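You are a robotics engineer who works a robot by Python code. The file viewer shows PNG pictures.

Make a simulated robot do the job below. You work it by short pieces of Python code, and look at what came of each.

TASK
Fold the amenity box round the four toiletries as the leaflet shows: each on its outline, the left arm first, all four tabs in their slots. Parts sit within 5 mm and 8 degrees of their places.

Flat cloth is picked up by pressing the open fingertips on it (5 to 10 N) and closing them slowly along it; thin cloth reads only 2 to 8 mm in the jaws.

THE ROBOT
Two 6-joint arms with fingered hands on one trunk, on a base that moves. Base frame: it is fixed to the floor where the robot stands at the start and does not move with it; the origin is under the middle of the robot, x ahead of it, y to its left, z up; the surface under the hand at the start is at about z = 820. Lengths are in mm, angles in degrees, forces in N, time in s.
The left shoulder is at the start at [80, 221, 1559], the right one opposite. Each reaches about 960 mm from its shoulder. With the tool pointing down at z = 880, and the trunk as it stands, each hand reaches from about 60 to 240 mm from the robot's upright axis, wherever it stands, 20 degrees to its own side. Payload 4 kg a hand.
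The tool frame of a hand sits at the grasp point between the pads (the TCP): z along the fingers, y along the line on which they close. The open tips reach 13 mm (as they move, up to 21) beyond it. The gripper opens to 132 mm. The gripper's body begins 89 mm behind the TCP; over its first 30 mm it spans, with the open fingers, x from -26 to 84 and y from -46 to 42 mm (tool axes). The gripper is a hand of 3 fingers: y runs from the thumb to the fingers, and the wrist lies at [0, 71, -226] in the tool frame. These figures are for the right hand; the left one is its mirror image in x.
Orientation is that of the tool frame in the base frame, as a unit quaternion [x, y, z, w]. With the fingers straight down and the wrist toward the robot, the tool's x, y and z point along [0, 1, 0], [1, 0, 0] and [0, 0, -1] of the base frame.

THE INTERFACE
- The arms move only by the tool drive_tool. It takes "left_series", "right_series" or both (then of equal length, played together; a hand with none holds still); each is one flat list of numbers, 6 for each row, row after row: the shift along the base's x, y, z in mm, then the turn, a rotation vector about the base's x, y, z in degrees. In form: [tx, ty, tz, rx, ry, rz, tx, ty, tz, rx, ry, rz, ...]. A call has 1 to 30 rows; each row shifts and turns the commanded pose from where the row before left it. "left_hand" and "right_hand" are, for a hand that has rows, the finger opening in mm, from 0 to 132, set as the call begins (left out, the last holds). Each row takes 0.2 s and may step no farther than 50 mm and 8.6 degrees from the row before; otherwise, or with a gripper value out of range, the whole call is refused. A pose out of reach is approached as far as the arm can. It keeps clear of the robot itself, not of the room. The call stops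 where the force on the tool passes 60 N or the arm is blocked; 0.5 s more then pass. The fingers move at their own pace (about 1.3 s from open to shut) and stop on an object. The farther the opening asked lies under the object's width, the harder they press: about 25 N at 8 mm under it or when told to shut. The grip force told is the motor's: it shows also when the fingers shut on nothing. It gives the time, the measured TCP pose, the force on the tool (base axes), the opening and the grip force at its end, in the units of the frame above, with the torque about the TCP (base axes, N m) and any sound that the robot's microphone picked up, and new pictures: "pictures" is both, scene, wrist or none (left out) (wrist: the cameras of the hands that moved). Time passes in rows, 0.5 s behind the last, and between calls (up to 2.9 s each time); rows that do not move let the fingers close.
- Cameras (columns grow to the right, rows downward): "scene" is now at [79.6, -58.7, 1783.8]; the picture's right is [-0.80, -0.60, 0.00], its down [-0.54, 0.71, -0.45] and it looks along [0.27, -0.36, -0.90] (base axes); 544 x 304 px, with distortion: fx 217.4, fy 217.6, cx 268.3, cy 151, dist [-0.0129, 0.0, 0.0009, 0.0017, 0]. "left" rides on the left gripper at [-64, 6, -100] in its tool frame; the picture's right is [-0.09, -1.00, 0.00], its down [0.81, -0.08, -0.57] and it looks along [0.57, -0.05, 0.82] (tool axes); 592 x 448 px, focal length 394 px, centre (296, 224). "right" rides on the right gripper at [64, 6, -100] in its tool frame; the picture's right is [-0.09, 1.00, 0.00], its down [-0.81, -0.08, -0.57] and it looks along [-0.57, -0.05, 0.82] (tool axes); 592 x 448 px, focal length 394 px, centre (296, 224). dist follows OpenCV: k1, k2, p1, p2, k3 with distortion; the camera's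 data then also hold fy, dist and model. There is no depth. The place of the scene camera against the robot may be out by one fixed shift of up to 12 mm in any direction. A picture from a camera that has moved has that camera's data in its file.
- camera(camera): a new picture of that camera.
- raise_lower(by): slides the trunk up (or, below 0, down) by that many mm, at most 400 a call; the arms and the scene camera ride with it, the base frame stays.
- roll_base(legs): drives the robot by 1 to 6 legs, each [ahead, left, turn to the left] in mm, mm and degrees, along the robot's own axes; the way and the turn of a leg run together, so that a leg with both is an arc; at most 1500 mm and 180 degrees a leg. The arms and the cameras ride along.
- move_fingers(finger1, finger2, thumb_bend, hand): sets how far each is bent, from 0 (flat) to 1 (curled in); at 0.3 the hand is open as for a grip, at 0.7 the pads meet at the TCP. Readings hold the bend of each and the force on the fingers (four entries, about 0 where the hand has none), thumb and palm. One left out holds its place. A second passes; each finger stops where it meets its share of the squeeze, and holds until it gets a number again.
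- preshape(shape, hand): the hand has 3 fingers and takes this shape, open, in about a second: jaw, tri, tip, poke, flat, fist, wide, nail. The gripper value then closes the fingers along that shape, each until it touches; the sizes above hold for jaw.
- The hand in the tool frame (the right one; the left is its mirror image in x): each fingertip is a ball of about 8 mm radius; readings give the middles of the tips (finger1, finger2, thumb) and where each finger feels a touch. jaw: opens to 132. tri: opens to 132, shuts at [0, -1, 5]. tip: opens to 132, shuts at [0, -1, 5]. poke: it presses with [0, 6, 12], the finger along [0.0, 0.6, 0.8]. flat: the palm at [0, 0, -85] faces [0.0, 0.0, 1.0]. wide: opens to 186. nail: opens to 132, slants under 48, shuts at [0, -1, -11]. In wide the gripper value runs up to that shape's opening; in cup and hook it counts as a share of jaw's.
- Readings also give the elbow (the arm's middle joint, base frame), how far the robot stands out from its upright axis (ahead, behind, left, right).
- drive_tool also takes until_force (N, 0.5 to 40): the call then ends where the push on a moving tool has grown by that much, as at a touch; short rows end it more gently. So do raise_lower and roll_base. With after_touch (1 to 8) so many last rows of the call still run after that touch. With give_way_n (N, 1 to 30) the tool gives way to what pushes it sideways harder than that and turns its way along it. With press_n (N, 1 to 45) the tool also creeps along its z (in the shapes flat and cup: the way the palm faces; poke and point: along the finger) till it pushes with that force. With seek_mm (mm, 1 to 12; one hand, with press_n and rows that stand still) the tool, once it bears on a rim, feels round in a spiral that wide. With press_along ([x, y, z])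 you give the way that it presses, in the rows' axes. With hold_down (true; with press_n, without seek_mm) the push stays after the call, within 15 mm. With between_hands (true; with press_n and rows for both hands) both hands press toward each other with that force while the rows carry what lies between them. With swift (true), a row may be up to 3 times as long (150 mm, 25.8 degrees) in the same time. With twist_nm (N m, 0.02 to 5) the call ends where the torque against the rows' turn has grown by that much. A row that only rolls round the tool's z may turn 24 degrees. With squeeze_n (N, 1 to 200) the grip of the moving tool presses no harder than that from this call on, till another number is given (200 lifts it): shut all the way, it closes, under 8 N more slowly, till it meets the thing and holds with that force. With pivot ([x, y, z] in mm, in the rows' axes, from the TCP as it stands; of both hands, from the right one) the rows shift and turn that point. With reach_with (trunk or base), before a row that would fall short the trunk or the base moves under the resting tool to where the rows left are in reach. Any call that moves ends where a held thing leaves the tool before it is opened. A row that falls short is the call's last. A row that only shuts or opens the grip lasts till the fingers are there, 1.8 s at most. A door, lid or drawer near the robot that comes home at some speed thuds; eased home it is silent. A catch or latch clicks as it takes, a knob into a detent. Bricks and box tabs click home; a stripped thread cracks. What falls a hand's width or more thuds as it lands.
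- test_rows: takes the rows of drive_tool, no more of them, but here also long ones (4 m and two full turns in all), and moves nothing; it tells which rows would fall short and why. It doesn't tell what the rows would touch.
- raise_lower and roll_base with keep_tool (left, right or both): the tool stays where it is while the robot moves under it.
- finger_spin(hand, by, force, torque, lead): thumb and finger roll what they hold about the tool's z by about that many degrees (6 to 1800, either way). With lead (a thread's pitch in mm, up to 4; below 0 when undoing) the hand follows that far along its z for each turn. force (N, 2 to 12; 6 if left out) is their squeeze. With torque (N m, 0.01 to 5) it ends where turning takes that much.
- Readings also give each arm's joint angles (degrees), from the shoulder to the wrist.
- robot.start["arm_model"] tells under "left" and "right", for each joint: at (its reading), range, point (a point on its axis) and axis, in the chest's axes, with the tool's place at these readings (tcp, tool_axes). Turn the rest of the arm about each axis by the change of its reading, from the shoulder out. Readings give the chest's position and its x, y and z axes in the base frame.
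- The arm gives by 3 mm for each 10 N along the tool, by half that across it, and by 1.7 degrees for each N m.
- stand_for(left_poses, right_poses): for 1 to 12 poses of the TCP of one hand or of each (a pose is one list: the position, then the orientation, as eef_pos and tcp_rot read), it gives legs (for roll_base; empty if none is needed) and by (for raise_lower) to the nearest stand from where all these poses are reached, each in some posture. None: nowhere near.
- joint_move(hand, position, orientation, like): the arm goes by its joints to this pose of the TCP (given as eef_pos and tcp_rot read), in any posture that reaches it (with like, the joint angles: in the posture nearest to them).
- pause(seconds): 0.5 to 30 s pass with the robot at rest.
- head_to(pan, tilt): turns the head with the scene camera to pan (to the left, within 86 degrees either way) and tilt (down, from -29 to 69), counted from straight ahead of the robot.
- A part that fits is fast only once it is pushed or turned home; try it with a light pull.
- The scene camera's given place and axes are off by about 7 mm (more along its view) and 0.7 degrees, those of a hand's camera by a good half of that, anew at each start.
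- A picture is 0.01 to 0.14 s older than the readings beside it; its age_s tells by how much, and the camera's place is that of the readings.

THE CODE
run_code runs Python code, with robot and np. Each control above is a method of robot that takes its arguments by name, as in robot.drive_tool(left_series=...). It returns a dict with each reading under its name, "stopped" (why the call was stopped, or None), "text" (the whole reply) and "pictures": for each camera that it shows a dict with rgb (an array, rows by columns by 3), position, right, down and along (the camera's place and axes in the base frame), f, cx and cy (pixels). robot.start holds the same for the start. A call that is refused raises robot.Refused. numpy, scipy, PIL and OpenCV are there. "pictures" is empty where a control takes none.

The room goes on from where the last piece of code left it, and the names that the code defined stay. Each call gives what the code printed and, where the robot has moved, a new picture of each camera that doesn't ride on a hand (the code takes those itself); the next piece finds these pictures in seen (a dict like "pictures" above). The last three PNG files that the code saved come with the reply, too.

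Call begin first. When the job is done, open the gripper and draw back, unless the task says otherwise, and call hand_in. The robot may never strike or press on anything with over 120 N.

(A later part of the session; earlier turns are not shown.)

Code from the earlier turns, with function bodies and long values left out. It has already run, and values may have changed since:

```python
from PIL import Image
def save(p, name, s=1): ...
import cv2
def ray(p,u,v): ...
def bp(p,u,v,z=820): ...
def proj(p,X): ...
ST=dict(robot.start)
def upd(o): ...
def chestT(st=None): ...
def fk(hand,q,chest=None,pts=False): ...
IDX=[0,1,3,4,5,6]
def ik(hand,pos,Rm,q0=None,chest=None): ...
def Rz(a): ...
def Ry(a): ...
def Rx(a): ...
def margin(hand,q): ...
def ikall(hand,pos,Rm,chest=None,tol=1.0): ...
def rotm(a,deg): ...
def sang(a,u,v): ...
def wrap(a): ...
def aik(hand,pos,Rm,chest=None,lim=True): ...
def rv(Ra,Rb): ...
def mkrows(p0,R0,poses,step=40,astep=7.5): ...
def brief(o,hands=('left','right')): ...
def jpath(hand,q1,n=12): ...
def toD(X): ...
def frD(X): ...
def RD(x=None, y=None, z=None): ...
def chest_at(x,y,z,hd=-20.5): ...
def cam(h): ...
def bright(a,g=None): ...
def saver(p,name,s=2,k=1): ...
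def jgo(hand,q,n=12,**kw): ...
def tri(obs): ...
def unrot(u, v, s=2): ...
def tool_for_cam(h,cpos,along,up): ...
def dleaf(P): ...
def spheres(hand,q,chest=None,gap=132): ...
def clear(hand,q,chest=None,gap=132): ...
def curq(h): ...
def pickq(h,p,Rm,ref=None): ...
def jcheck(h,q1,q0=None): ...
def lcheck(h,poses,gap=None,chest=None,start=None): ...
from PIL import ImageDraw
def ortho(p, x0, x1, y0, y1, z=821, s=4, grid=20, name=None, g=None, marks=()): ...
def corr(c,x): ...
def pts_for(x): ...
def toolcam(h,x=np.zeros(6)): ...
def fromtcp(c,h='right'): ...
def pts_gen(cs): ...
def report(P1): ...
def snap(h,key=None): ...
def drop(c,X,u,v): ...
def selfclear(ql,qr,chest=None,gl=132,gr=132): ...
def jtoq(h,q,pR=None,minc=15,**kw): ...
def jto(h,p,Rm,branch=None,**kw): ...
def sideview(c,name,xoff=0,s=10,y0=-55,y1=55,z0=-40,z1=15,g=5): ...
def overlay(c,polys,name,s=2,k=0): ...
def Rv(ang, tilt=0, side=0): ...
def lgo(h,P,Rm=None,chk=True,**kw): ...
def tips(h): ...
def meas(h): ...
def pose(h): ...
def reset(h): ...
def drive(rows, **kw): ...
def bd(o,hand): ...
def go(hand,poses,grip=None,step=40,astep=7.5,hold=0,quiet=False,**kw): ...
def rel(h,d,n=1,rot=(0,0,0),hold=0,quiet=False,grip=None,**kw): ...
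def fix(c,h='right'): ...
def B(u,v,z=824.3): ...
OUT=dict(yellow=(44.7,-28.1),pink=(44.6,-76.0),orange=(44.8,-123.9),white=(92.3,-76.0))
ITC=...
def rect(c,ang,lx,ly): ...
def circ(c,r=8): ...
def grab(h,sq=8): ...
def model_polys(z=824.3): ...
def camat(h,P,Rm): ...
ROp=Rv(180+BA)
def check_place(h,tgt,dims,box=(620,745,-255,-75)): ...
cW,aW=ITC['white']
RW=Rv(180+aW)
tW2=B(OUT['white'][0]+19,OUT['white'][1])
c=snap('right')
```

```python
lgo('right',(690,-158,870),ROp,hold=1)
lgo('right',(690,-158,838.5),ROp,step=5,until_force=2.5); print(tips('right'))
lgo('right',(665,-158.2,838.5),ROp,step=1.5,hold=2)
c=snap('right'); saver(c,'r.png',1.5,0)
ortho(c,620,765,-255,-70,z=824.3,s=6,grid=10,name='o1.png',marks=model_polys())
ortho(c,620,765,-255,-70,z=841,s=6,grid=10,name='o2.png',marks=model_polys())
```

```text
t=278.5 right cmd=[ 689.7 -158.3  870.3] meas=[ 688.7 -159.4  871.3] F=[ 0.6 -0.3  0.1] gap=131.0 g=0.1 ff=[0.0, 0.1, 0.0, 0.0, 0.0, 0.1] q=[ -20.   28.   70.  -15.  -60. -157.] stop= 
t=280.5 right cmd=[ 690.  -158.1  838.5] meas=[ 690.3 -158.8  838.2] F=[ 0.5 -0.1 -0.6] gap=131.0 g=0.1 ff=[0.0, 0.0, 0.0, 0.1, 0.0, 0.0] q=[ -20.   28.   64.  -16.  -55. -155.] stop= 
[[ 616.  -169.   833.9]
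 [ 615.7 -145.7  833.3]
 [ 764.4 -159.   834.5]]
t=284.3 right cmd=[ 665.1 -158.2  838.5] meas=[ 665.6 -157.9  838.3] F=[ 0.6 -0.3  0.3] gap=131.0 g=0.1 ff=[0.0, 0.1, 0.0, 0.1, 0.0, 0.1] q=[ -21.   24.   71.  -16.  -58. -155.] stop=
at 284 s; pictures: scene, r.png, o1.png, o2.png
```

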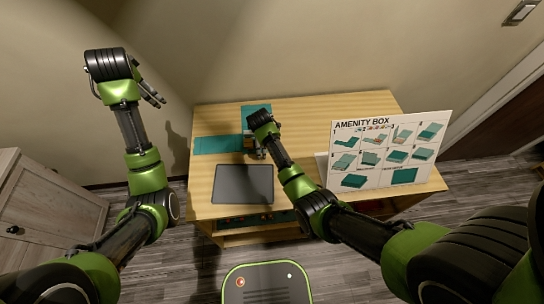

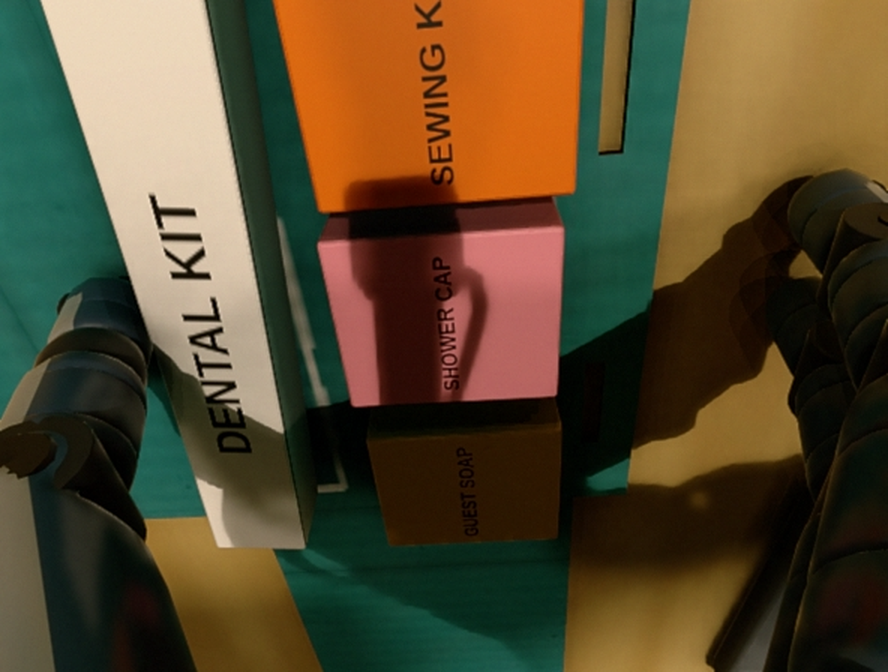

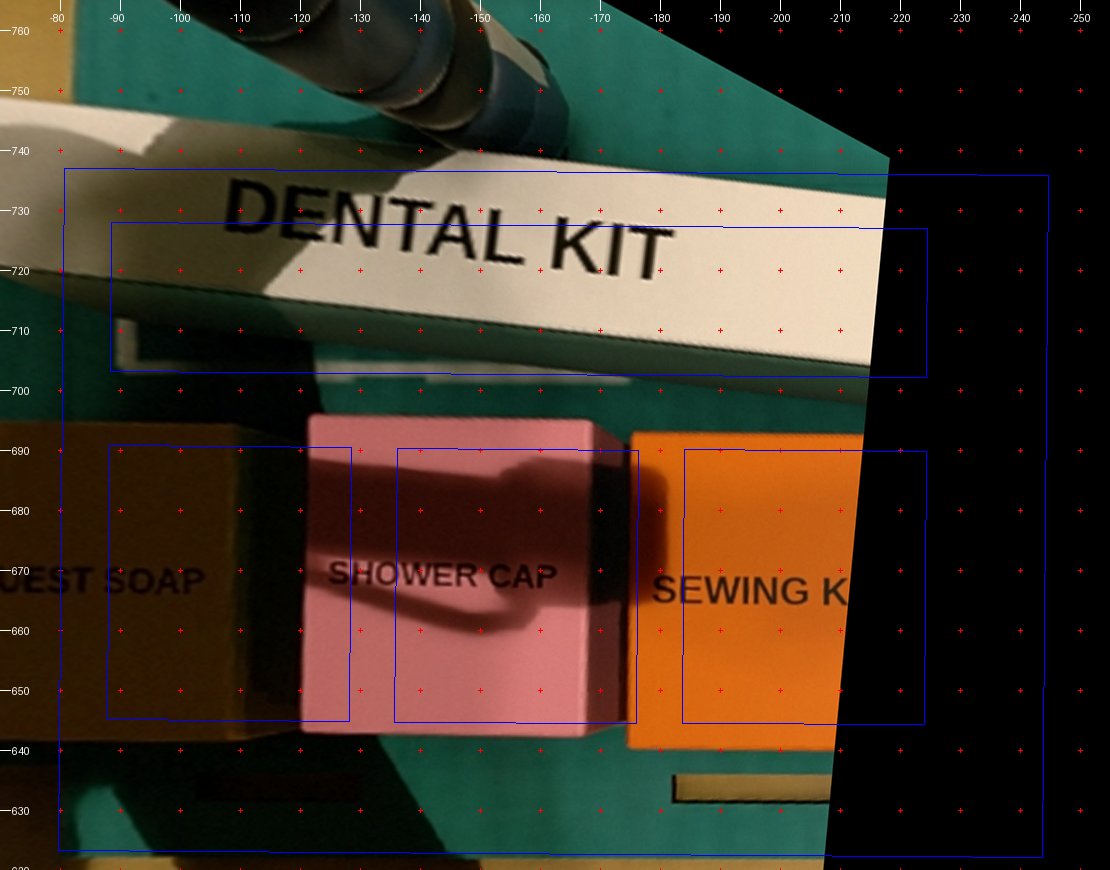

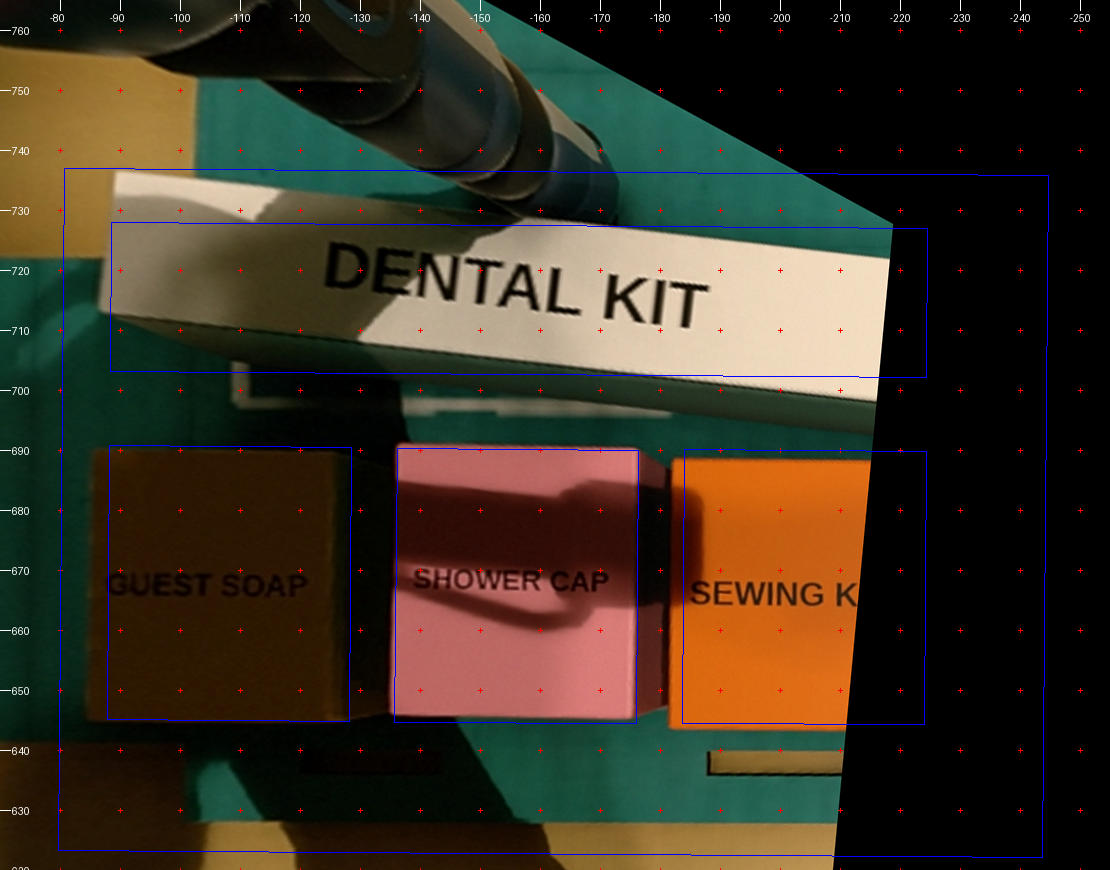

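```python
rel('right',(4,0,0),2,quiet=True); rel('right',(0,0,60),4,quiet=True)
lgo('right',(650,-150,1000),Rv(180,10))
o=upd(robot.raise_lower(by=-60,keep_tool='right')); reset('left'); print(ST['chest position'], toD(meas('left')[0]), clear('right',curq('right')))
RWe=Rv(264)
for z in (825,900): print(aik('right',frD([717,-155,z]),RWe))
jto('right',frD([717,-155,940]),RWe,branch=-1)
o=upd(robot.preshape(shape='wide',hand='right')); print(o['right_fingertips'],o['right_finger_gap'])
rel('right',(0,0,0),1,hold=2,grip=152,squeeze_n=8); print(ST['right_fingertips'])
lgo('right',(717,-155,872),RWe,hold=3)
c=snap('right'); saver(c,'r.png',1.5,0)
ortho(c,640,765,-255,-60,z=841,s=6,grid=10,name='o2.png',marks=model_polys()+[circ(t) for t in tips('right')])
```

```text
t=287.7 right cmd=[ 650.2 -150.  1000.3] meas=[ 651.5 -150.2 1002.1] F=[-0.7 -0.2  0.2] gap=131.0 g=0.0 ff=[0.1, 0.0, 0.0, 0.0, 0.1, 0.1] q=[ -24.   22.  100.  -19.  -75. -159.] stop= 
[-29.4, -125.4, 1340.1] [ 705.9  197.9 1080.2] [138.8 222.7 176.5]
[array([ -11.1,   44.2,    0. ,   44.2, -141. ,   77.8,  -77.7]), array([-11.1,  44.2,   0. ,  44.2,  39. , -77.8, 102.3])]
[array([ -11.1,   43.7,    0. ,   57.6, -142. ,   87.9,  -69.6]), array([-11.1,  43.7,   0. ,  57.6,  38. , -87.9, 110.4])]
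t=299.7 right cmd=[ 716.9 -155.4  940.6] meas=[ 715.9 -156.7  943. ] F=[-0.5 -0.5 -0.3] gap=131.0 g=0.1 ff=[0.1, 0.1, 0.1, 0.0, 0.0, 0.0] q=[-11.  44.  65.  38. -94. 115.] stop= 
[[12.0, 101.0, -12.2], [-11.6, 100.3, -12.2], [0.4, -102.3, -14.1]] 184.6
t=302.3 right cmd=[ 716.9 -155.4  940.6] meas=[ 716.  -156.7  943.1] F=[ 0.1 -0.5  0.6] gap=150.4 g=0.1 ff=[0.0, 0.0, 0.0, 0.0, 0.0, 0.0] q=[-11.  44.  65.  38. -94. 115.] stop= 
[[12.2, 84.3, -1.4], [-11.6, 83.8, 0.2], [-0.2, -85.7, -1.8]]
t=303.6 right cmd=[ 717.2 -155.1  872.3] meas=[ 718.1 -155.8  874.3] F=[ 0.6 -0.3  0.7] gap=150.4 g=0.0 ff=[0.0, 0.0, 0.0, 0.0, 0.0, 0.0] q=[-11.  42.  56.  38. -86. 108.] stop=
at 304 s; pictures: scene, r.png, o2.png
```

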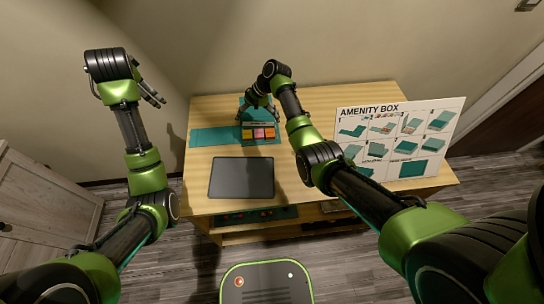

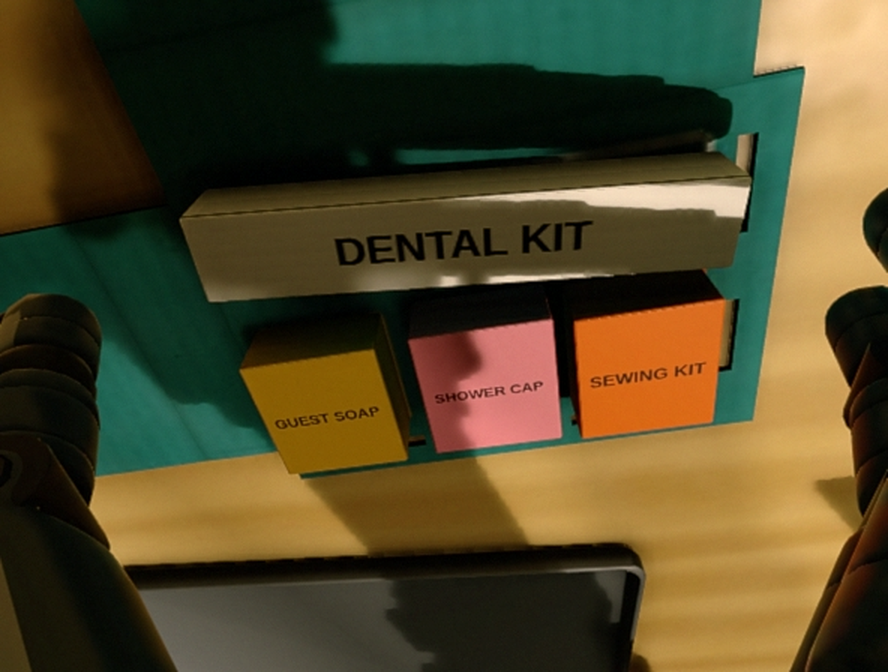

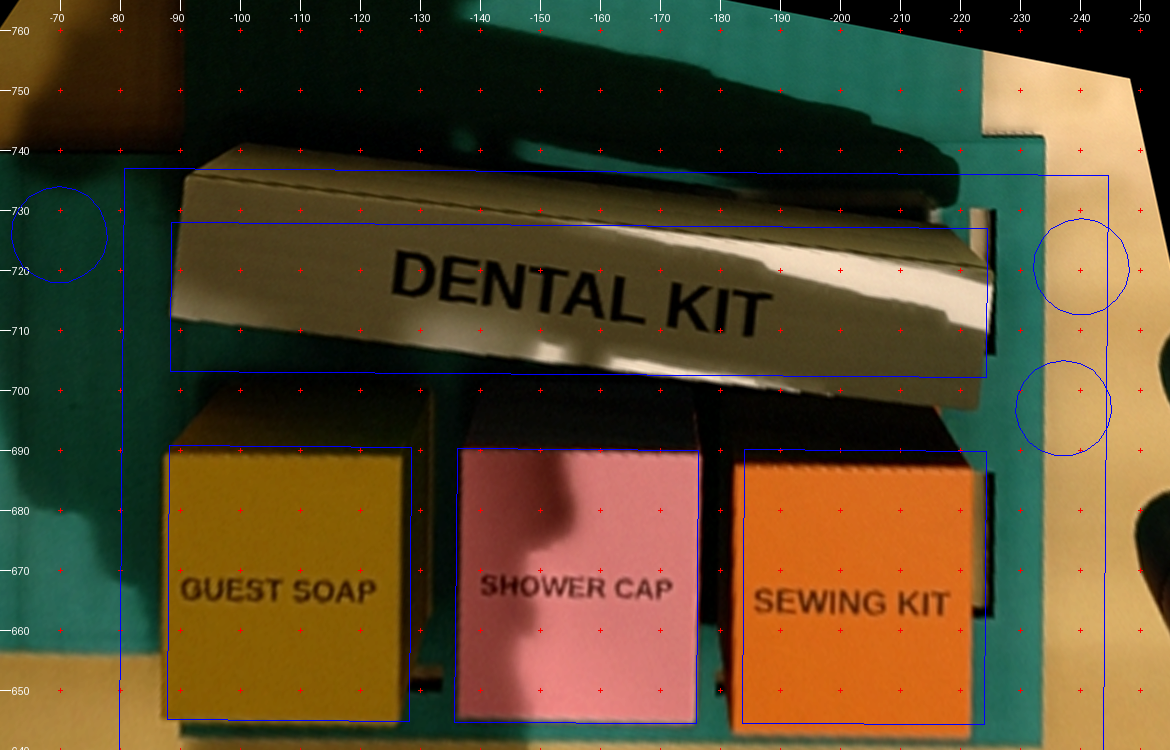

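```python
RWe=Rv(263.5)
lgo('right',(716.3,-157,837.5),RWe,step=5,until_force=2.5)
grab('right',6); print(tips('right'))
assert ST['right_finger_gap']>125
rel('right',(0,0,2),1,quiet=True)
p0=toD(pose('right')[0])
go('right',[(frD(p0+[-1.6,0.3,0]),Rv(269.55))],astep=1.5,hold=2)
c=snap('right')
ortho(c,640,765,-255,-60,z=842.5,s=6,grid=10,name='o2.png',marks=model_polys()+[circ(t) for t in tips('right')])
```

```text
t=305.7 right cmd=[ 716.3 -157.1  837.5] meas=[ 716.1 -157.7  837.6] F=[ 0.4  1.2 -0.4] gap=150.4 g=0.0 ff=[0.0, 0.1, 0.0, 0.0, 0.1, 0.0] q=[-11.  42.  51.  38. -81. 105.] stop= 
t=307.5 right cmd=[ 716.3 -157.1  837.5] meas=[ 716.1 -156.2  837.9] F=[-0.3  0.2  2.5] gap=134.9 g=6.1 ff=[2.9, 3.5, 0.0, 0.1, 6.8, 0.0] q=[-11.  42.  51.  38. -81. 105.] stop= 
[[ 720.  -234.1  833.2]
 [ 695.7 -230.7  834.5]
 [ 724.7  -81.1  834.9]]
t=309.7 right cmd=[ 714.7 -157.   839.3] meas=[ 715.2 -158.   839. ] F=[ 0.4  1.3 -0.8] gap=134.4 g=6.1 ff=[2.9, 3.9, 0.0, 0.0, 6.6, 0.0] q=[-11.  44.  48.  39. -84. 100.] stop=
at 310 s; pictures: scene, o2.png
```

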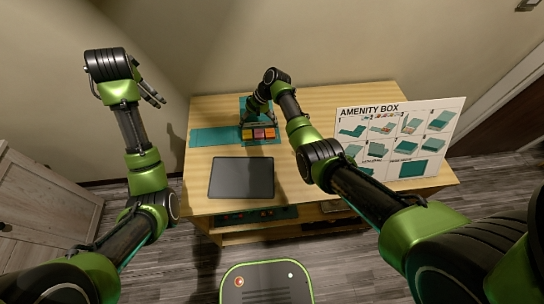

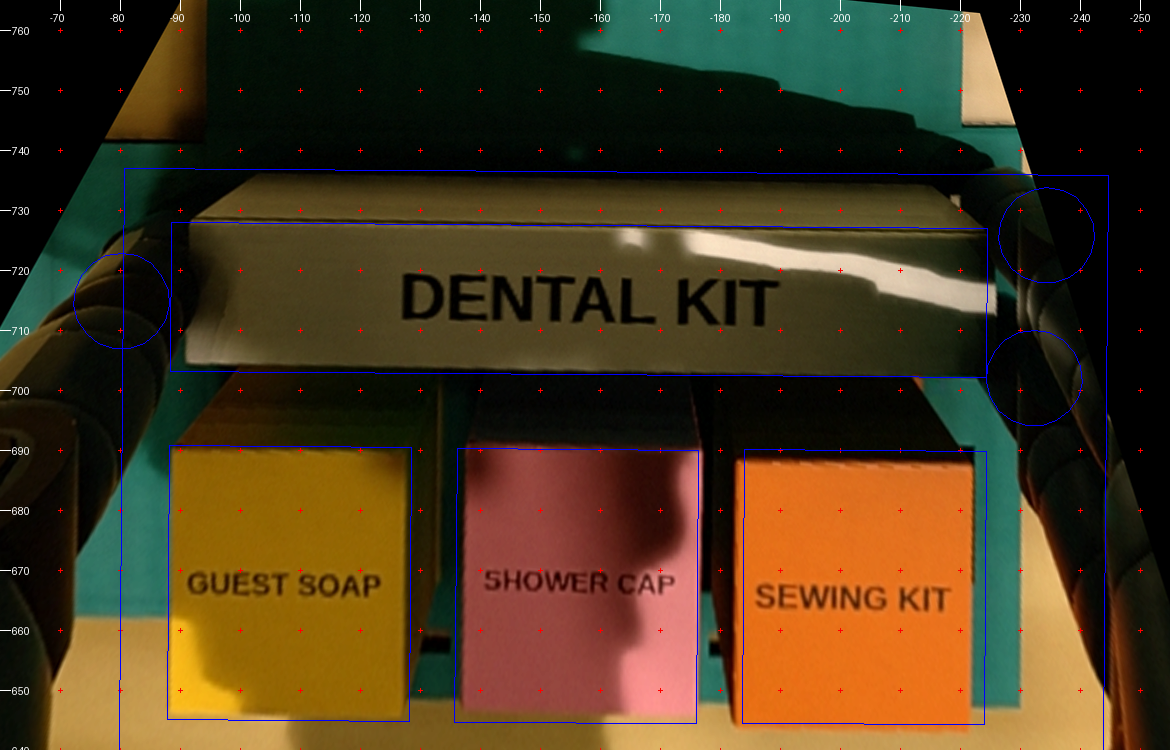

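```python
rel('right',(0,2.0,0),2,rot=(0,0,0.4),quiet=True)
rel('right',(0,0,-5),7,until_force=1.5)
rel('right',(0,0,0),1,hold=2,grip=152)
rel('right',(0,0,60),6,hold=1)
p,Rm=tool_for_cam('right',(680,-156,1040),(0,0,-1),(1,0,0)); go('right',[(p,Rm)],hold=3)
c=snap('right','all4'); saver(c,'r.png',1.5,0)
ortho(c,615,750,-255,-70,z=824.3,s=6,grid=10,name='o1.png',marks=model_polys())
ortho(c,615,750,-255,-70,z=841,s=6,grid=10,name='o2.png',marks=model_polys())
```

```text
t=312.4 right cmd=[ 714.6 -154.9  838.2] meas=[ 715.8 -154.5  838.2] F=[-0.5  0.4  0.1] gap=136.7 g=6.2 ff=[2.5, 3.8, 0.1, 0.0, 5.8, 0.1] q=[-11.  44.  48.  39. -84. 100.] stop=stopped in row 6 (right hand): the force on the tool changed by as much as  
t=313.8 right cmd=[ 714.6 -154.9  838.2] meas=[ 714.8 -155.3  838.8] F=[ 0.6 -0.1  0.6] gap=152.7 g=0.0 ff=[0.0, 0.1, 0.0, 0.0, 0.1, 0.1] q=[-11.  44.  48.  40. -84. 100.] stop= 
t=315.6 right cmd=[ 714.5 -154.5  897.8] meas=[ 714.4 -153.7  897. ] F=[ 0.2 -0.5 -0.9] gap=152.7 g=0.1 ff=[0.1, 0.0, 0.0, 0.0, 0.1, 0.0] q=[-11.  44.  58.  39. -92. 106.] stop= 
t=317.5 right cmd=[ 683.  -154.5  921. ] meas=[ 683.4 -154.4  920.4] F=[ 0.6 -0.1  0.6] gap=152.7 g=0.0 ff=[0.0, 0.0, 0.0, 0.0, 0.0, 0.1] q=[-15.  18.  98.  32. -78.  91.] stop=
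at 318 s; pictures: scene, r.png, o1.png, o2.png
```

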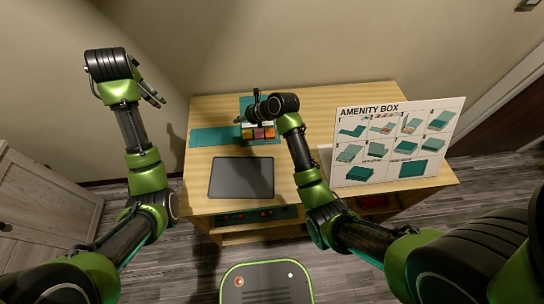

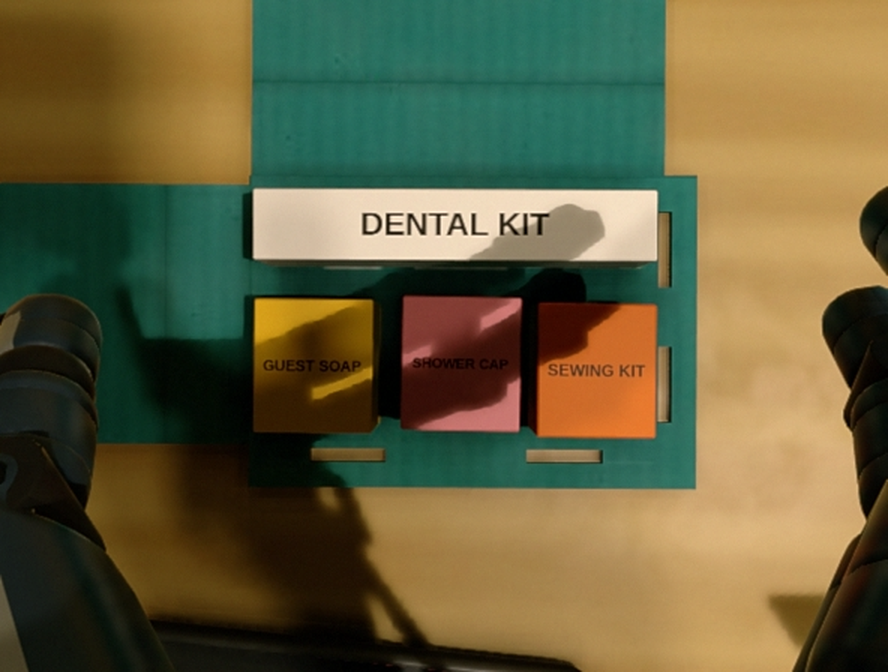

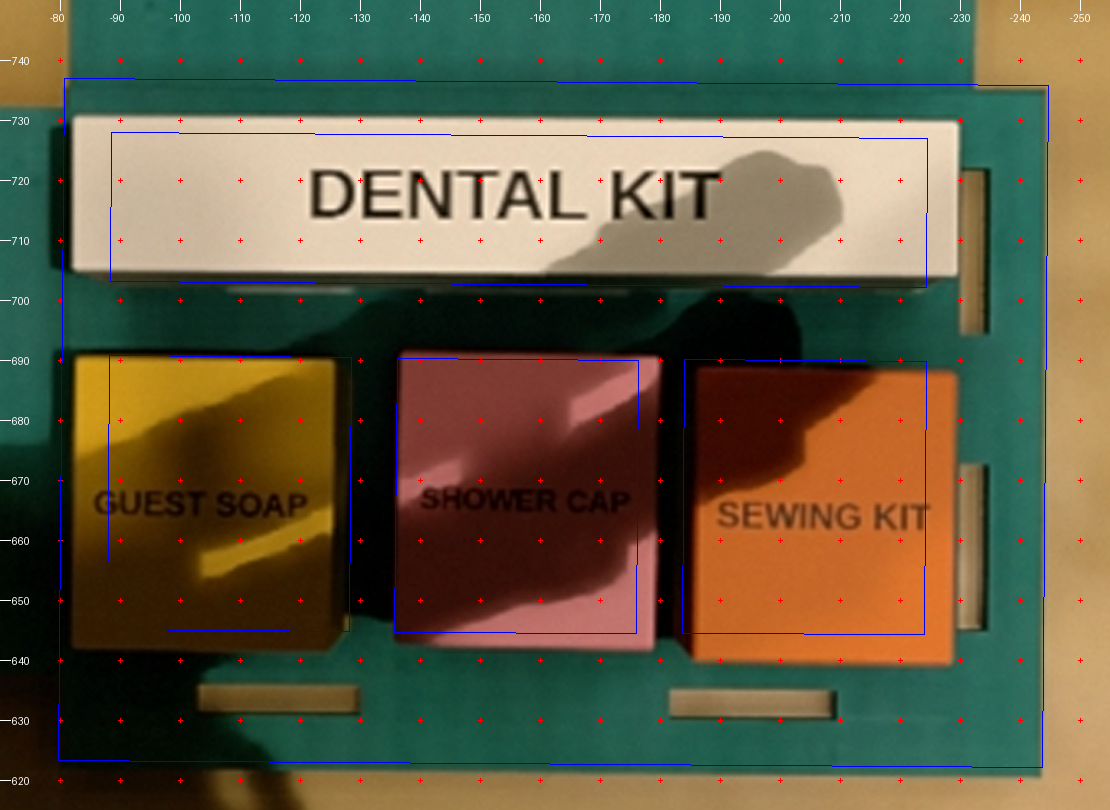

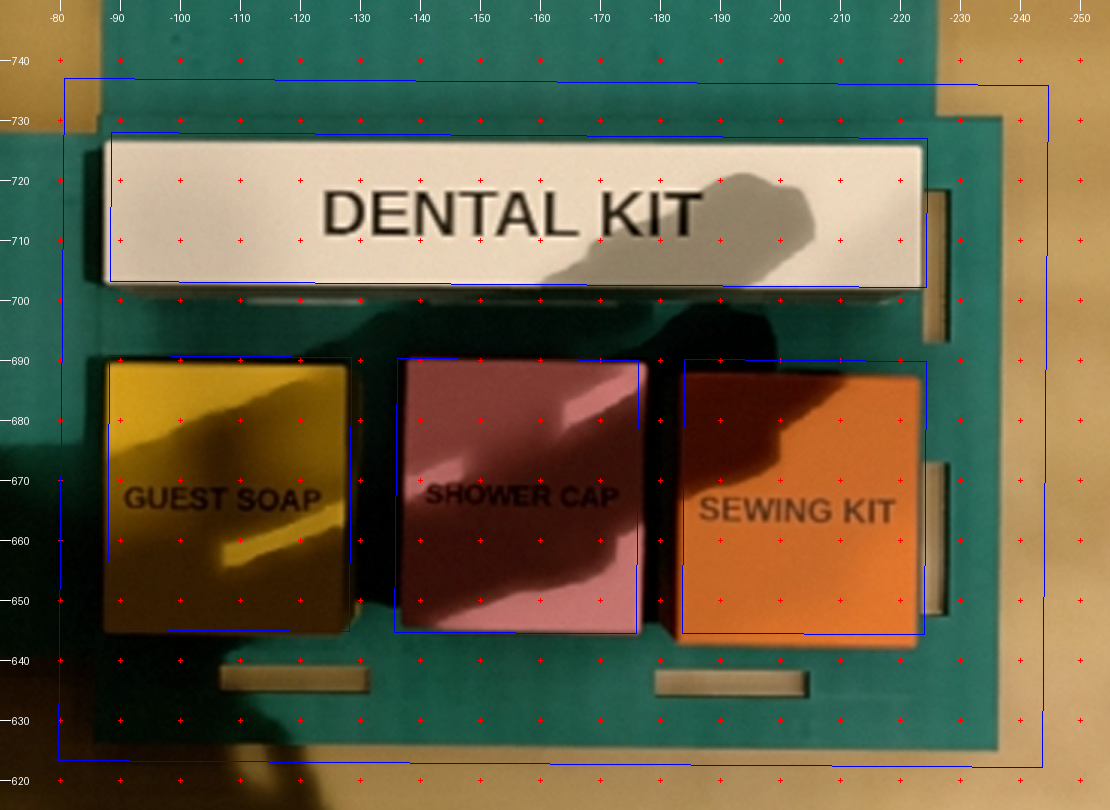

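```python
rel('right',(-60,0,70),3,quiet=True)
o=upd(robot.preshape(shape='jaw',hand='right'))
for cp in [(400,-60,930),(380,-100,950),(420,-140,930)]:
  for al in [(1,0.1,-0.15),(1,0.3,-0.2)]:
    for up in [(0,0,-1),(0,1,0),(0,-1,0),(0,1,-1),(0,-1,-1)]:
        p,Rm=tool_for_cam('right',cp,al,up); s=aik('right',p,Rm)
        if s: print(cp,al,up,toD(p),[np.round(q[IDX]).tolist() for q in s],clear('right',s[0]))
for y in (100,60,30,10):
    print(y,[np.round(q[IDX]).tolist() for q in aik('left',frD([688,y,835]),ROp,lim=False)])
```

```text
(400, -60, 930) (1, 0.1, -0.15) (0, 0, -1) [516.6 -49.8 909.6] [[-54.0, 9.0, 101.0, 116.0, 105.0, 130.0], [-54.0, 9.0, 101.0, -64.0, -105.0, -50.0]] [232.2 436.7  89.5]
(400, -60, 930) (1, 0.1, -0.15) (0, 1, 0) [516.4 -45.4 911.1] [[-31.0, -11.0, 114.0, 8.0, -61.0, -11.0]] [174.  431.7   6.7]
(400, -60, 930) (1, 0.1, -0.15) (0, -1, 0) [517.4 -51.2 913.9] [[-61.0, 15.0, 62.0, 58.0, 92.0, 93.0], [-61.0, 15.0, 62.0, -122.0, -92.0, -87.0]] [268.8 436.9  -6.6]
(400, -60, 930) (1, 0.1, -0.15) (0, 1, -1) [516.4 -47.3 909.4] [[-43.0, -1.0, 115.0, 152.0, 92.0, 155.0], [-43.0, -1.0, 115.0, -28.0, -92.0, -25.0]] [225.3 436.9  47.9]
(400, -60, 930) (1, 0.1, -0.15) (0, -1, -1) [517.1 -51.4 911.4] [[-61.0, 15.0, 80.0, 85.0, 102.0, 110.0], [-61.0, 15.0, 80.0, -95.0, -102.0, -70.0]] [267.2 433.   34.2]
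(400, -60, 930) (1, 0.3, -0.2) (0, 0, -1) [511.7 -28.  904.8] [[-54.0, 8.0, 104.0, 120.0, 97.0, 123.0], [-54.0, 8.0, 104.0, -60.0, -97.0, -57.0]] [251.9 424.8  86.2]
(400, -60, 930) (1, 0.3, -0.2) (0, 1, 0) [510.7 -23.7 906.4] [[-28.0, -8.0, 111.0, -159.0, 65.0, 155.0], [-28.0, -8.0, 111.0, 21.0, -65.0, -25.0]] [152.1 428.1   2.6]
(400, -60, 930) (1, 0.3, -0.2) (0, -1, 0) [512.9 -29.2 908.9] [[-63.0, 10.0, 71.0, 59.0, 82.0, 96.0], [-63.0, 10.0, 71.0, -121.0, -82.0, -84.0]] [267.9 441.7  -0.7]
(400, -60, 930) (1, 0.3, -0.2) (0, 1, -1) [510.9 -25.6 904.6] [[-40.0, 0.0, 115.0, 159.0, 90.0, 144.0], [-40.0, 0.0, 115.0, -21.0, -90.0, -36.0]] [229.7 436.8  44.3]
(400, -60, 930) (1, 0.3, -0.2) (0, -1, -1) [512.4 -29.4 906.5] [[-62.0, 11.0, 87.0, 89.0, 93.0, 108.0], [-62.0, 11.0, 87.0, -91.0, -93.0, -72.0]] [266.6 427.1  33.5]
(380, -100, 950) (1, 0.1, -0.15) (0, 0, -1) [496.6 -89.8 929.6] [[-53.0, 4.0, 112.0, 115.0, 106.0, 125.0], [-53.0, 4.0, 112.0, -65.0, -106.0, -55.0]] [192.7 457.9 109.5]
(380, -100, 950) (1, 0.1, -0.15) (0, 1, 0) [496.4 -85.4 931.1] [[-26.0, -16.0, 122.0, 11.0, -64.0, -15.0]] [163.3 452.9  26.7]
(380, -100, 950) (1, 0.1, -0.15) (0, -1, 0) [497.4 -91.2 933.9] [[-61.0, 6.0, 77.0, 58.0, 88.0, 88.0], [-61.0, 6.0, 77.0, -122.0, -88.0, -92.0]] [265.5 458.1  21.2]
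(380, -100, 950) (1, 0.1, -0.15) (0, 1, -1) [496.4 -87.3 929.4] [[-40.0, -6.0, 124.0, 153.0, 95.0, 151.0], [-40.0, -6.0, 124.0, -27.0, -95.0, -29.0]] [193.5 458.1  67.9]
(380, -100, 950) (1, 0.1, -0.15) (0, -1, -1) [497.1 -91.4 931.4] [[-60.0, 8.0, 93.0, 84.0, 101.0, 104.0], [-60.0, 8.0, 93.0, -96.0, -101.0, -76.0]] [236.7 454.2  54.2]
(380, -100, 950) (1, 0.3, -0.2) (0, 0, -1) [491.7 -68.  924.8] [[-53.0, 2.0, 114.0, 120.0, 99.0, 119.0], [-53.0, 2.0, 114.0, -60.0, -99.0, -61.0]] [211.9 446.  106.2]
(380, -100, 950) (1, 0.3, -0.2) (0, 1, 0) [490.7 -63.7 926.4] [[-22.0, -13.0, 119.0, -157.0, 70.0, 151.0], [-22.0, -13.0, 119.0, 23.0, -70.0, -29.0]] [138.4 449.3  22.6]
(380, -100, 950) (1, 0.3, -0.2) (0, -1, 0) [492.9 -69.2 928.9] [[-63.0, 2.0, 84.0, 60.0, 80.0, 91.0], [-63.0, 2.0, 84.0, -120.0, -80.0, -89.0]] [270.  462.9  19.3]
(380, -100, 950) (1, 0.3, -0.2) (0, 1, -1) [490.9 -65.6 924.6] [[-37.0, -5.0, 123.0, 160.0, 92.0, 140.0], [-37.0, -5.0, 123.0, -20.0, -92.0, -40.0]] [197.7 458.   64.3]
(380, -100, 950) (1, 0.3, -0.2) (0, -1, -1) [492.4 -69.4 926.5] [[-62.0, 4.0, 98.0, 88.0, 92.0, 103.0], [-62.0, 4.0, 98.0, -92.0, -92.0, -77.0]] [253.2 448.3  53.5]
(420, -140, 930) (1, 0.1, -0.15) (0, 0, -1) [ 536.6 -129.8  909.6] [[-45.0, 2.0, 110.0, 118.0, 98.0, 125.0], [-45.0, 2.0, 110.0, -62.0, -98.0, -55.0]] [152.2 419.1  89.5]
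(420, -140, 930) (1, 0.1, -0.15) (0, 1, 0) [ 536.4 -125.4  911.1] [[-16.0, -13.0, 116.0, -161.0, 64.0, 153.0], [-16.0, -13.0, 116.0, 19.0, -64.0, -27.0]] [103.2 414.1   6.6]
(420, -140, 930) (1, 0.1, -0.15) (0, -1, 0) [ 537.4 -131.2  913.9] [[-53.0, 5.0, 75.0, 56.0, 84.0, 95.0], [-53.0, 5.0, 75.0, -124.0, -84.0, -85.0]] [222.3 419.3  -6.6]
(420, -140, 930) (1, 0.1, -0.15) (0, 1, -1) [ 536.4 -127.3  909.4] [[-30.0, -6.0, 120.0, 158.0, 88.0, 145.0], [-30.0, -6.0, 120.0, -22.0, -88.0, -35.0]] [143.4 419.3  47.9]
(420, -140, 930) (1, 0.1, -0.15) (0, -1, -1) [ 537.1 -131.4  911.4] [[-53.0, 6.0, 92.0, 85.0, 94.0, 108.0], [-53.0, 6.0, 92.0, -95.0, -94.0, -72.0]] [194.5 415.4  34.2]
(420, -140, 930) (1, 0.3, -0.2) (0, 0, -1) [ 531.7 -108.   904.8] [[-44.0, 1.0, 112.0, 123.0, 90.0, 117.0], [-44.0, 1.0, 112.0, -57.0, -90.0, -63.0]] [171.9 407.2  86.2]
(420, -140, 930) (1, 0.3, -0.2) (0, 1, 0) [ 530.7 -103.7  906.4] [[-13.0, -9.0, 112.0, -151.0, 71.0, 141.0], [-13.0, -9.0, 112.0, 29.0, -71.0, -39.0]] [ 78.5 410.5   2.6]
(420, -140, 930) (1, 0.3, -0.2) (0, -1, 0) [ 532.9 -109.2  908.9] [[-55.0, 0.0, 82.0, 57.0, 74.0, 98.0], [-55.0, 0.0, 82.0, -123.0, -74.0, -82.0]] [218.9 424.1  -0.7]
(420, -140, 930) (1, 0.3, -0.2) (0, 1, -1) [ 530.9 -105.6  904.6] [[-28.0, -4.0, 119.0, -15.0, -86.0, -47.0]] [147.9 419.2  44.4]
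(420, -140, 930) (1, 0.3, -0.2) (0, -1, -1) [ 532.4 -109.4  906.5] [[-54.0, 2.0, 97.0, 90.0, 85.0, 106.0], [-54.0, 2.0, 97.0, -90.0, -85.0, -74.0]] [211.9 409.5  33.5]
100 [[1.0, 24.0, 81.0, -179.0, 64.0, -1.0], [1.0, 24.0, 81.0, 1.0, -64.0, 179.0]]
60 [[-4.0, 24.0, 80.0, 178.0, 64.0, 3.0], [-4.0, 24.0, 80.0, -2.0, -64.0, -177.0]]
30 [[-7.0, 24.0, 80.0, 175.0, 64.0, 7.0], [-7.0, 24.0, 80.0, -5.0, -64.0, -173.0]]
10 [[-9.0, 25.0, 79.0, 174.0, 64.0, 9.0], [-9.0, 25.0, 79.0, -6.0, -64.0, -171.0]]
at 320 s; pictures: scene
```

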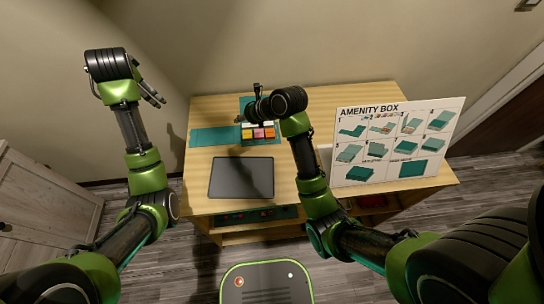

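```python
pO,RO_=tool_for_cam('right',(400,-170,945),(1,0.3,-0.2),(0,1,-1)); qO=[q for q in aik('right',pO,RO_) if q[5]<0][0]
qP=[q for q in aik('left',frD([687,5,835]),ROp) if q[5]<0][0]
print(qO,clear('right',qO),selfclear(qP,qO),jcheck('right',qO))
jto('right',pO,RO_,branch=-1,hold=2)
jto('left',frD([687,5,930]),Rv(181),branch=-1,grip=112)
lgo('left',(687,5,860),ROp,hold=3)
c=snap('left'); ortho(c,610,770,-90,50,z=824.3,s=5,grid=10,name='o.png',marks=model_polys()+[circ(t) for t in tips('left')])
saver(snap('right'),'r.png',1.5,2)
```

```text
[-24.6  -7.9   0.  125.7 -13.5 -88.1 -50.5] [125.1 440.1  59.4] 68.94272515837636 [118.8 306.8  59.6]
t=325.3 right cmd=[ 510.8 -136.   919.8] meas=[ 510.1 -137.9  920.6] F=[-0.6 -0.2  0.2] gap=131.5 g=0.0 ff=[0.0, 0.1, 0.0, 0.0, 0.0, 0.1] q=[-24.  -8. 127. -13. -89. -51.] stop= 
t=327.2 left cmd=[685.2   5.2 930.4] meas=[683.3   5.4 930.7] F=[0.7 0.3 0.7] gap=111.6 g=0.2 ff=[0.0, 0.0, 0.0, 0.0, 0.0, 0.0] q=[ -10.   28.   91.   -7.  -80. -171.] stop= 
t=328.2 left cmd=[686.9   4.8 860.9] meas=[686.7   4.3 862.8] F=[0.1 0.4 0.1] gap=111.6 g=0.0 ff=[0.0, 0.0, 0.0, 0.0, 0.1, 0.0] q=[ -10.   25.   84.   -6.  -69. -171.] stop=
at 328 s; pictures: scene, o.png, r.png
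```

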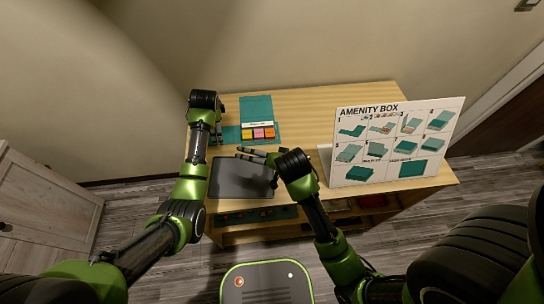

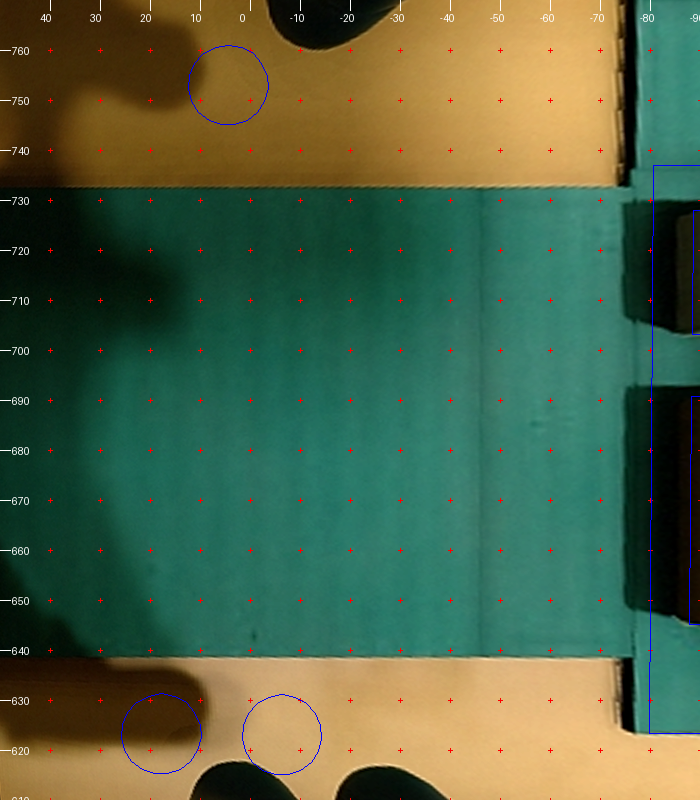

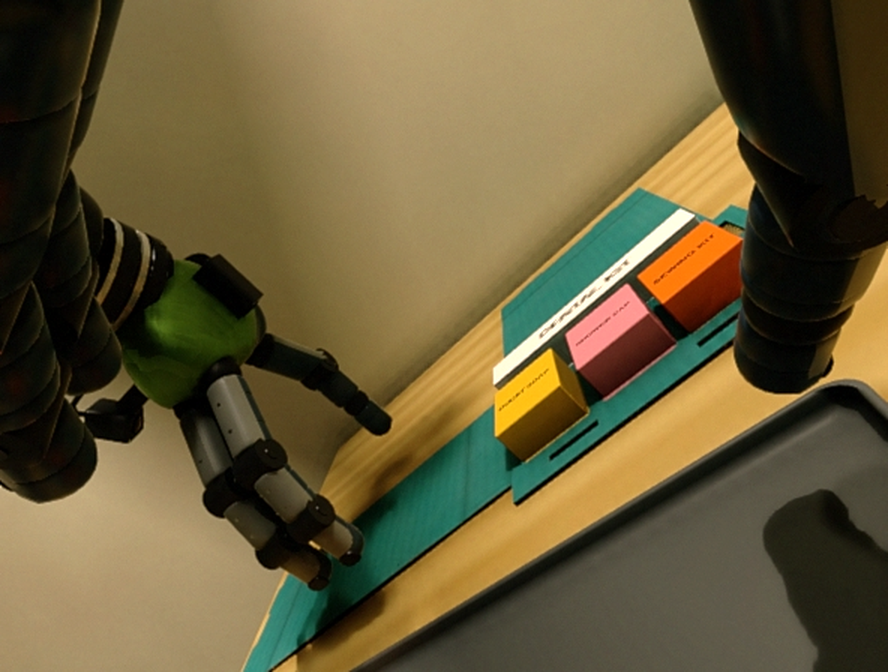

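```python
def planeview(c,axis,val,a0,a1,z0,z1,s=4,name='v.png',grid=10,lines=(),gamma=0.7):
    # axis 'x': plane x=val, picture left=+y ; axis 'y': plane y=val, picture right=+x
    As=(a1-np.arange(int((a1-a0)*s))/s) if axis=='x' else (a0+np.arange(int((a1-a0)*s))/s); zs=z1-np.arange(int((z1-z0)*s))/s
    Zz,A_=np.meshgrid(zs,As,indexing='ij'); C_=np.full_like(Zz,val)
    P=frD(np.stack([C_,A_,Zz] if axis=='x' else [A_,C_,Zz],-1).reshape(-1,3))
    uv=proj(c,P).reshape(Zz.shape+(2,)).astype(np.float32); im=cv2.remap(c['rgb'],uv[...,0]-.5,uv[...,1]-.5,cv2.INTER_CUBIC)
    I=Image.fromarray((255*(bright(im)/255.)**gamma).astype(np.uint8)); d=ImageDraw.Draw(I)
    fc=(lambda a:(a1-a)*s) if axis=='x' else (lambda a:(a-a0)*s)
    for z in range(int(np.ceil(z0/grid)*grid),int(z1),grid):
        r=(z1-z)*s
        if z%20==0: d.text((2,r-5),str(z),fill='white')
        for a in range(int(np.ceil(a0/grid)*grid),int(a1),grid): d.point([(fc(a),r),(fc(a)+1,r),(fc(a),r+1),(fc(a)+1,r+1)],fill='red')
    for a in range(int(np.ceil(a0/20)*20),int(a1),20): d.text((fc(a)-10,2),str(a),fill='white')
    for L in lines: d.line([(fc(a),(z1-z)*s) for a,z in L],fill='blue')
    I.save(name)
lgo('left',(686.5,5,840),ROp,step=10,quiet=True)
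rel('left',(0,0,-10),14,until_force=1.5); print(tips('left'))
rel('left',(0,0,0),1,hold=3,press_n=1.5)
rel('left',(0,0,0),1,hold=5,grip=0,squeeze_n=6,press_n=1.5); print(tips('left'))
planeview(snap('right'),'x',639,-120,60,805,900,s=6); saver(snap('left'),'l.png',1.5,0)
```

```text
t=332.1 left cmd=[686.8   4.6 833.4] meas=[687.    4.1 833.4] F=[-0.2 -0.4  0.6] gap=111.6 g=0.2 ff=[0.1, 0.1, 0.0, 0.0, 0.1, 0.1] q=[ -10.   24.   80.   -6.  -65. -170.] stop=stopped in row 11 (left hand): the force on the tool changed by as much as  
[[623.1  17.6 828.3]
 [622.9  -6.5 828. ]
 [752.9   4.2 829.6]]
t=333.0 left cmd=[686.9   4.1 833.2] meas=[686.9   4.1 833.2] F=[1.6 0.6 1.5] gap=111.3 g=0.1 ff=[0.5, 1.3, 0.1, 0.0, 0.2, 0.1] q=[ -10.   24.   80.   -6.  -65. -170.] stop= 
t=334.9 left cmd=[687.    2.8 835.6] meas=[687.    2.8 835.6] F=[-2.5  0.1  5.5] gap=72.5 g=6.1 ff=[3.2, 2.9, 0.0, 0.0, 2.8, 0.1] q=[ -10.   24.   80.   -6.  -65. -170.] stop= 
[[638.8  15.3 830.1]
 [638.5  -9.  832. ]
 [728.8   1.8 831.4]]
at 335 s; pictures: scene, v.png, l.png
```

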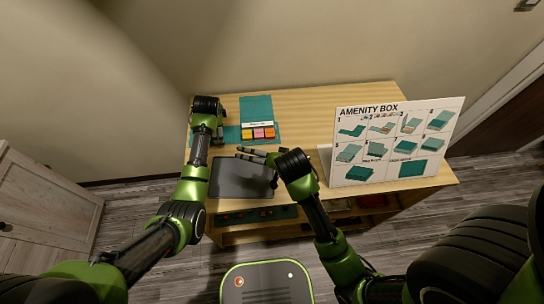

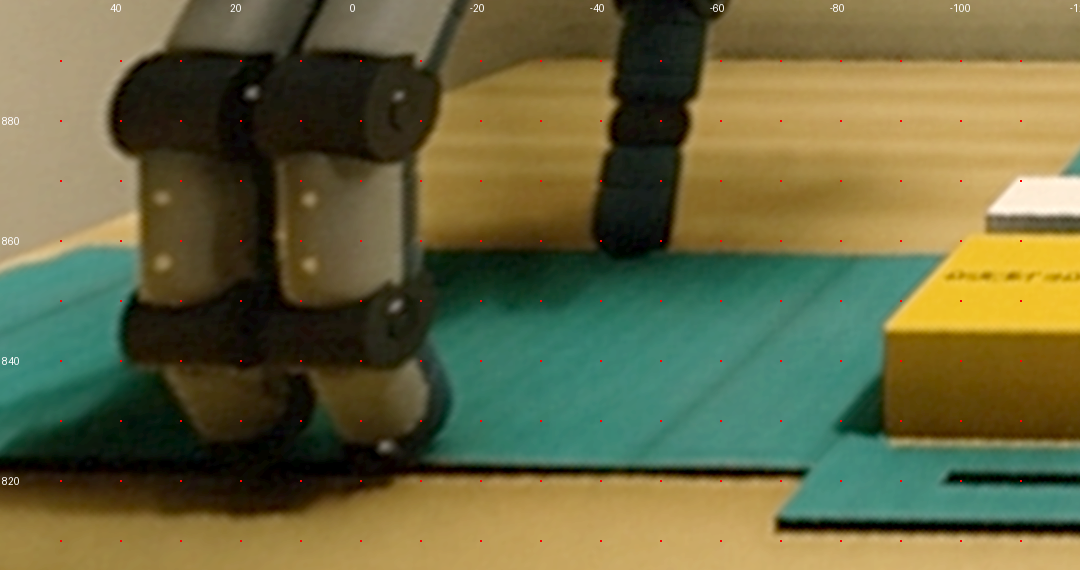

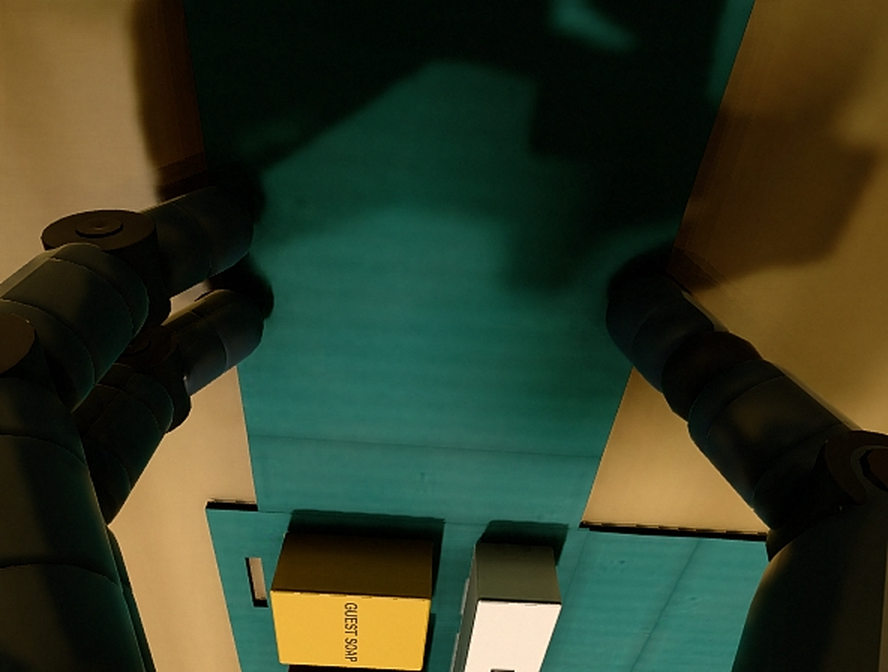

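```python
rel('left',(0,0,3),2,grip=90,quiet=True)
rel('left',(0,0,90),4)
print(aik('left',frD([688,125,830]),Rv(90,0,0)))
jto('left',frD([640,130,960]),Rv(90,10),branch=-1)
jto('right',frD([690,-156,950]),ROp,branch=-1,grip=112,hold=2)
lgo('right',(696,-156,870),ROp,hold=3)
c=snap('right')
ortho(c,615,775,-235,-20,z=824.3,s=5,grid=10,name='o1.png',marks=model_polys()+[circ(t) for t in tips('right')])
```

```text
t=337.4 left cmd=[686.8   2.9 927. ] meas=[686.5   2.7 926.5] F=[0.  0.  0.3] gap=90.4 g=0.1 ff=[0.0, 0.1, 0.0, 0.0, 0.0, 0.0] q=[ -10.   28.   90.   -6.  -78. -172.] stop= 
[array([   9.6,   38.1,    0. ,   56.1, -140.1,   99.5,  -94.7]), array([  9.6,  38.1,   0. ,  56.1,  39.9, -99.5,  85.3])]
t=347.6 left cmd=[640.5 130.1 960.1] meas=[642.3 130.9 961.3] F=[ 0.9  0.  -0.2] gap=90.4 g=0.0 ff=[0.0, 0.1, 0.0, 0.1, 0.0, 0.0] q=[  12.   29.   95.   47. -115.   98.] stop= 
t=351.7 right cmd=[ 690.3 -156.3  949.7] meas=[ 691.9 -157.8  948.1] F=[0.2 0.1 0.4] gap=111.5 g=0.0 ff=[0.0, 0.0, 0.0, 0.1, 0.1, 0.1] q=[ -20.   33.   85.  -13.  -81. -162.] stop= 
t=352.8 right cmd=[ 696.3 -156.1  870.3] meas=[ 698.3 -156.9  872.3] F=[-0.1  0.7  0.2] gap=111.5 g=0.0 ff=[0.1, 0.0, 0.1, 0.0, 0.1, 0.0] q=[ -20.   31.   76.  -14.  -69. -159.] stop=
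at 353 s; pictures: scene, o1.png
```

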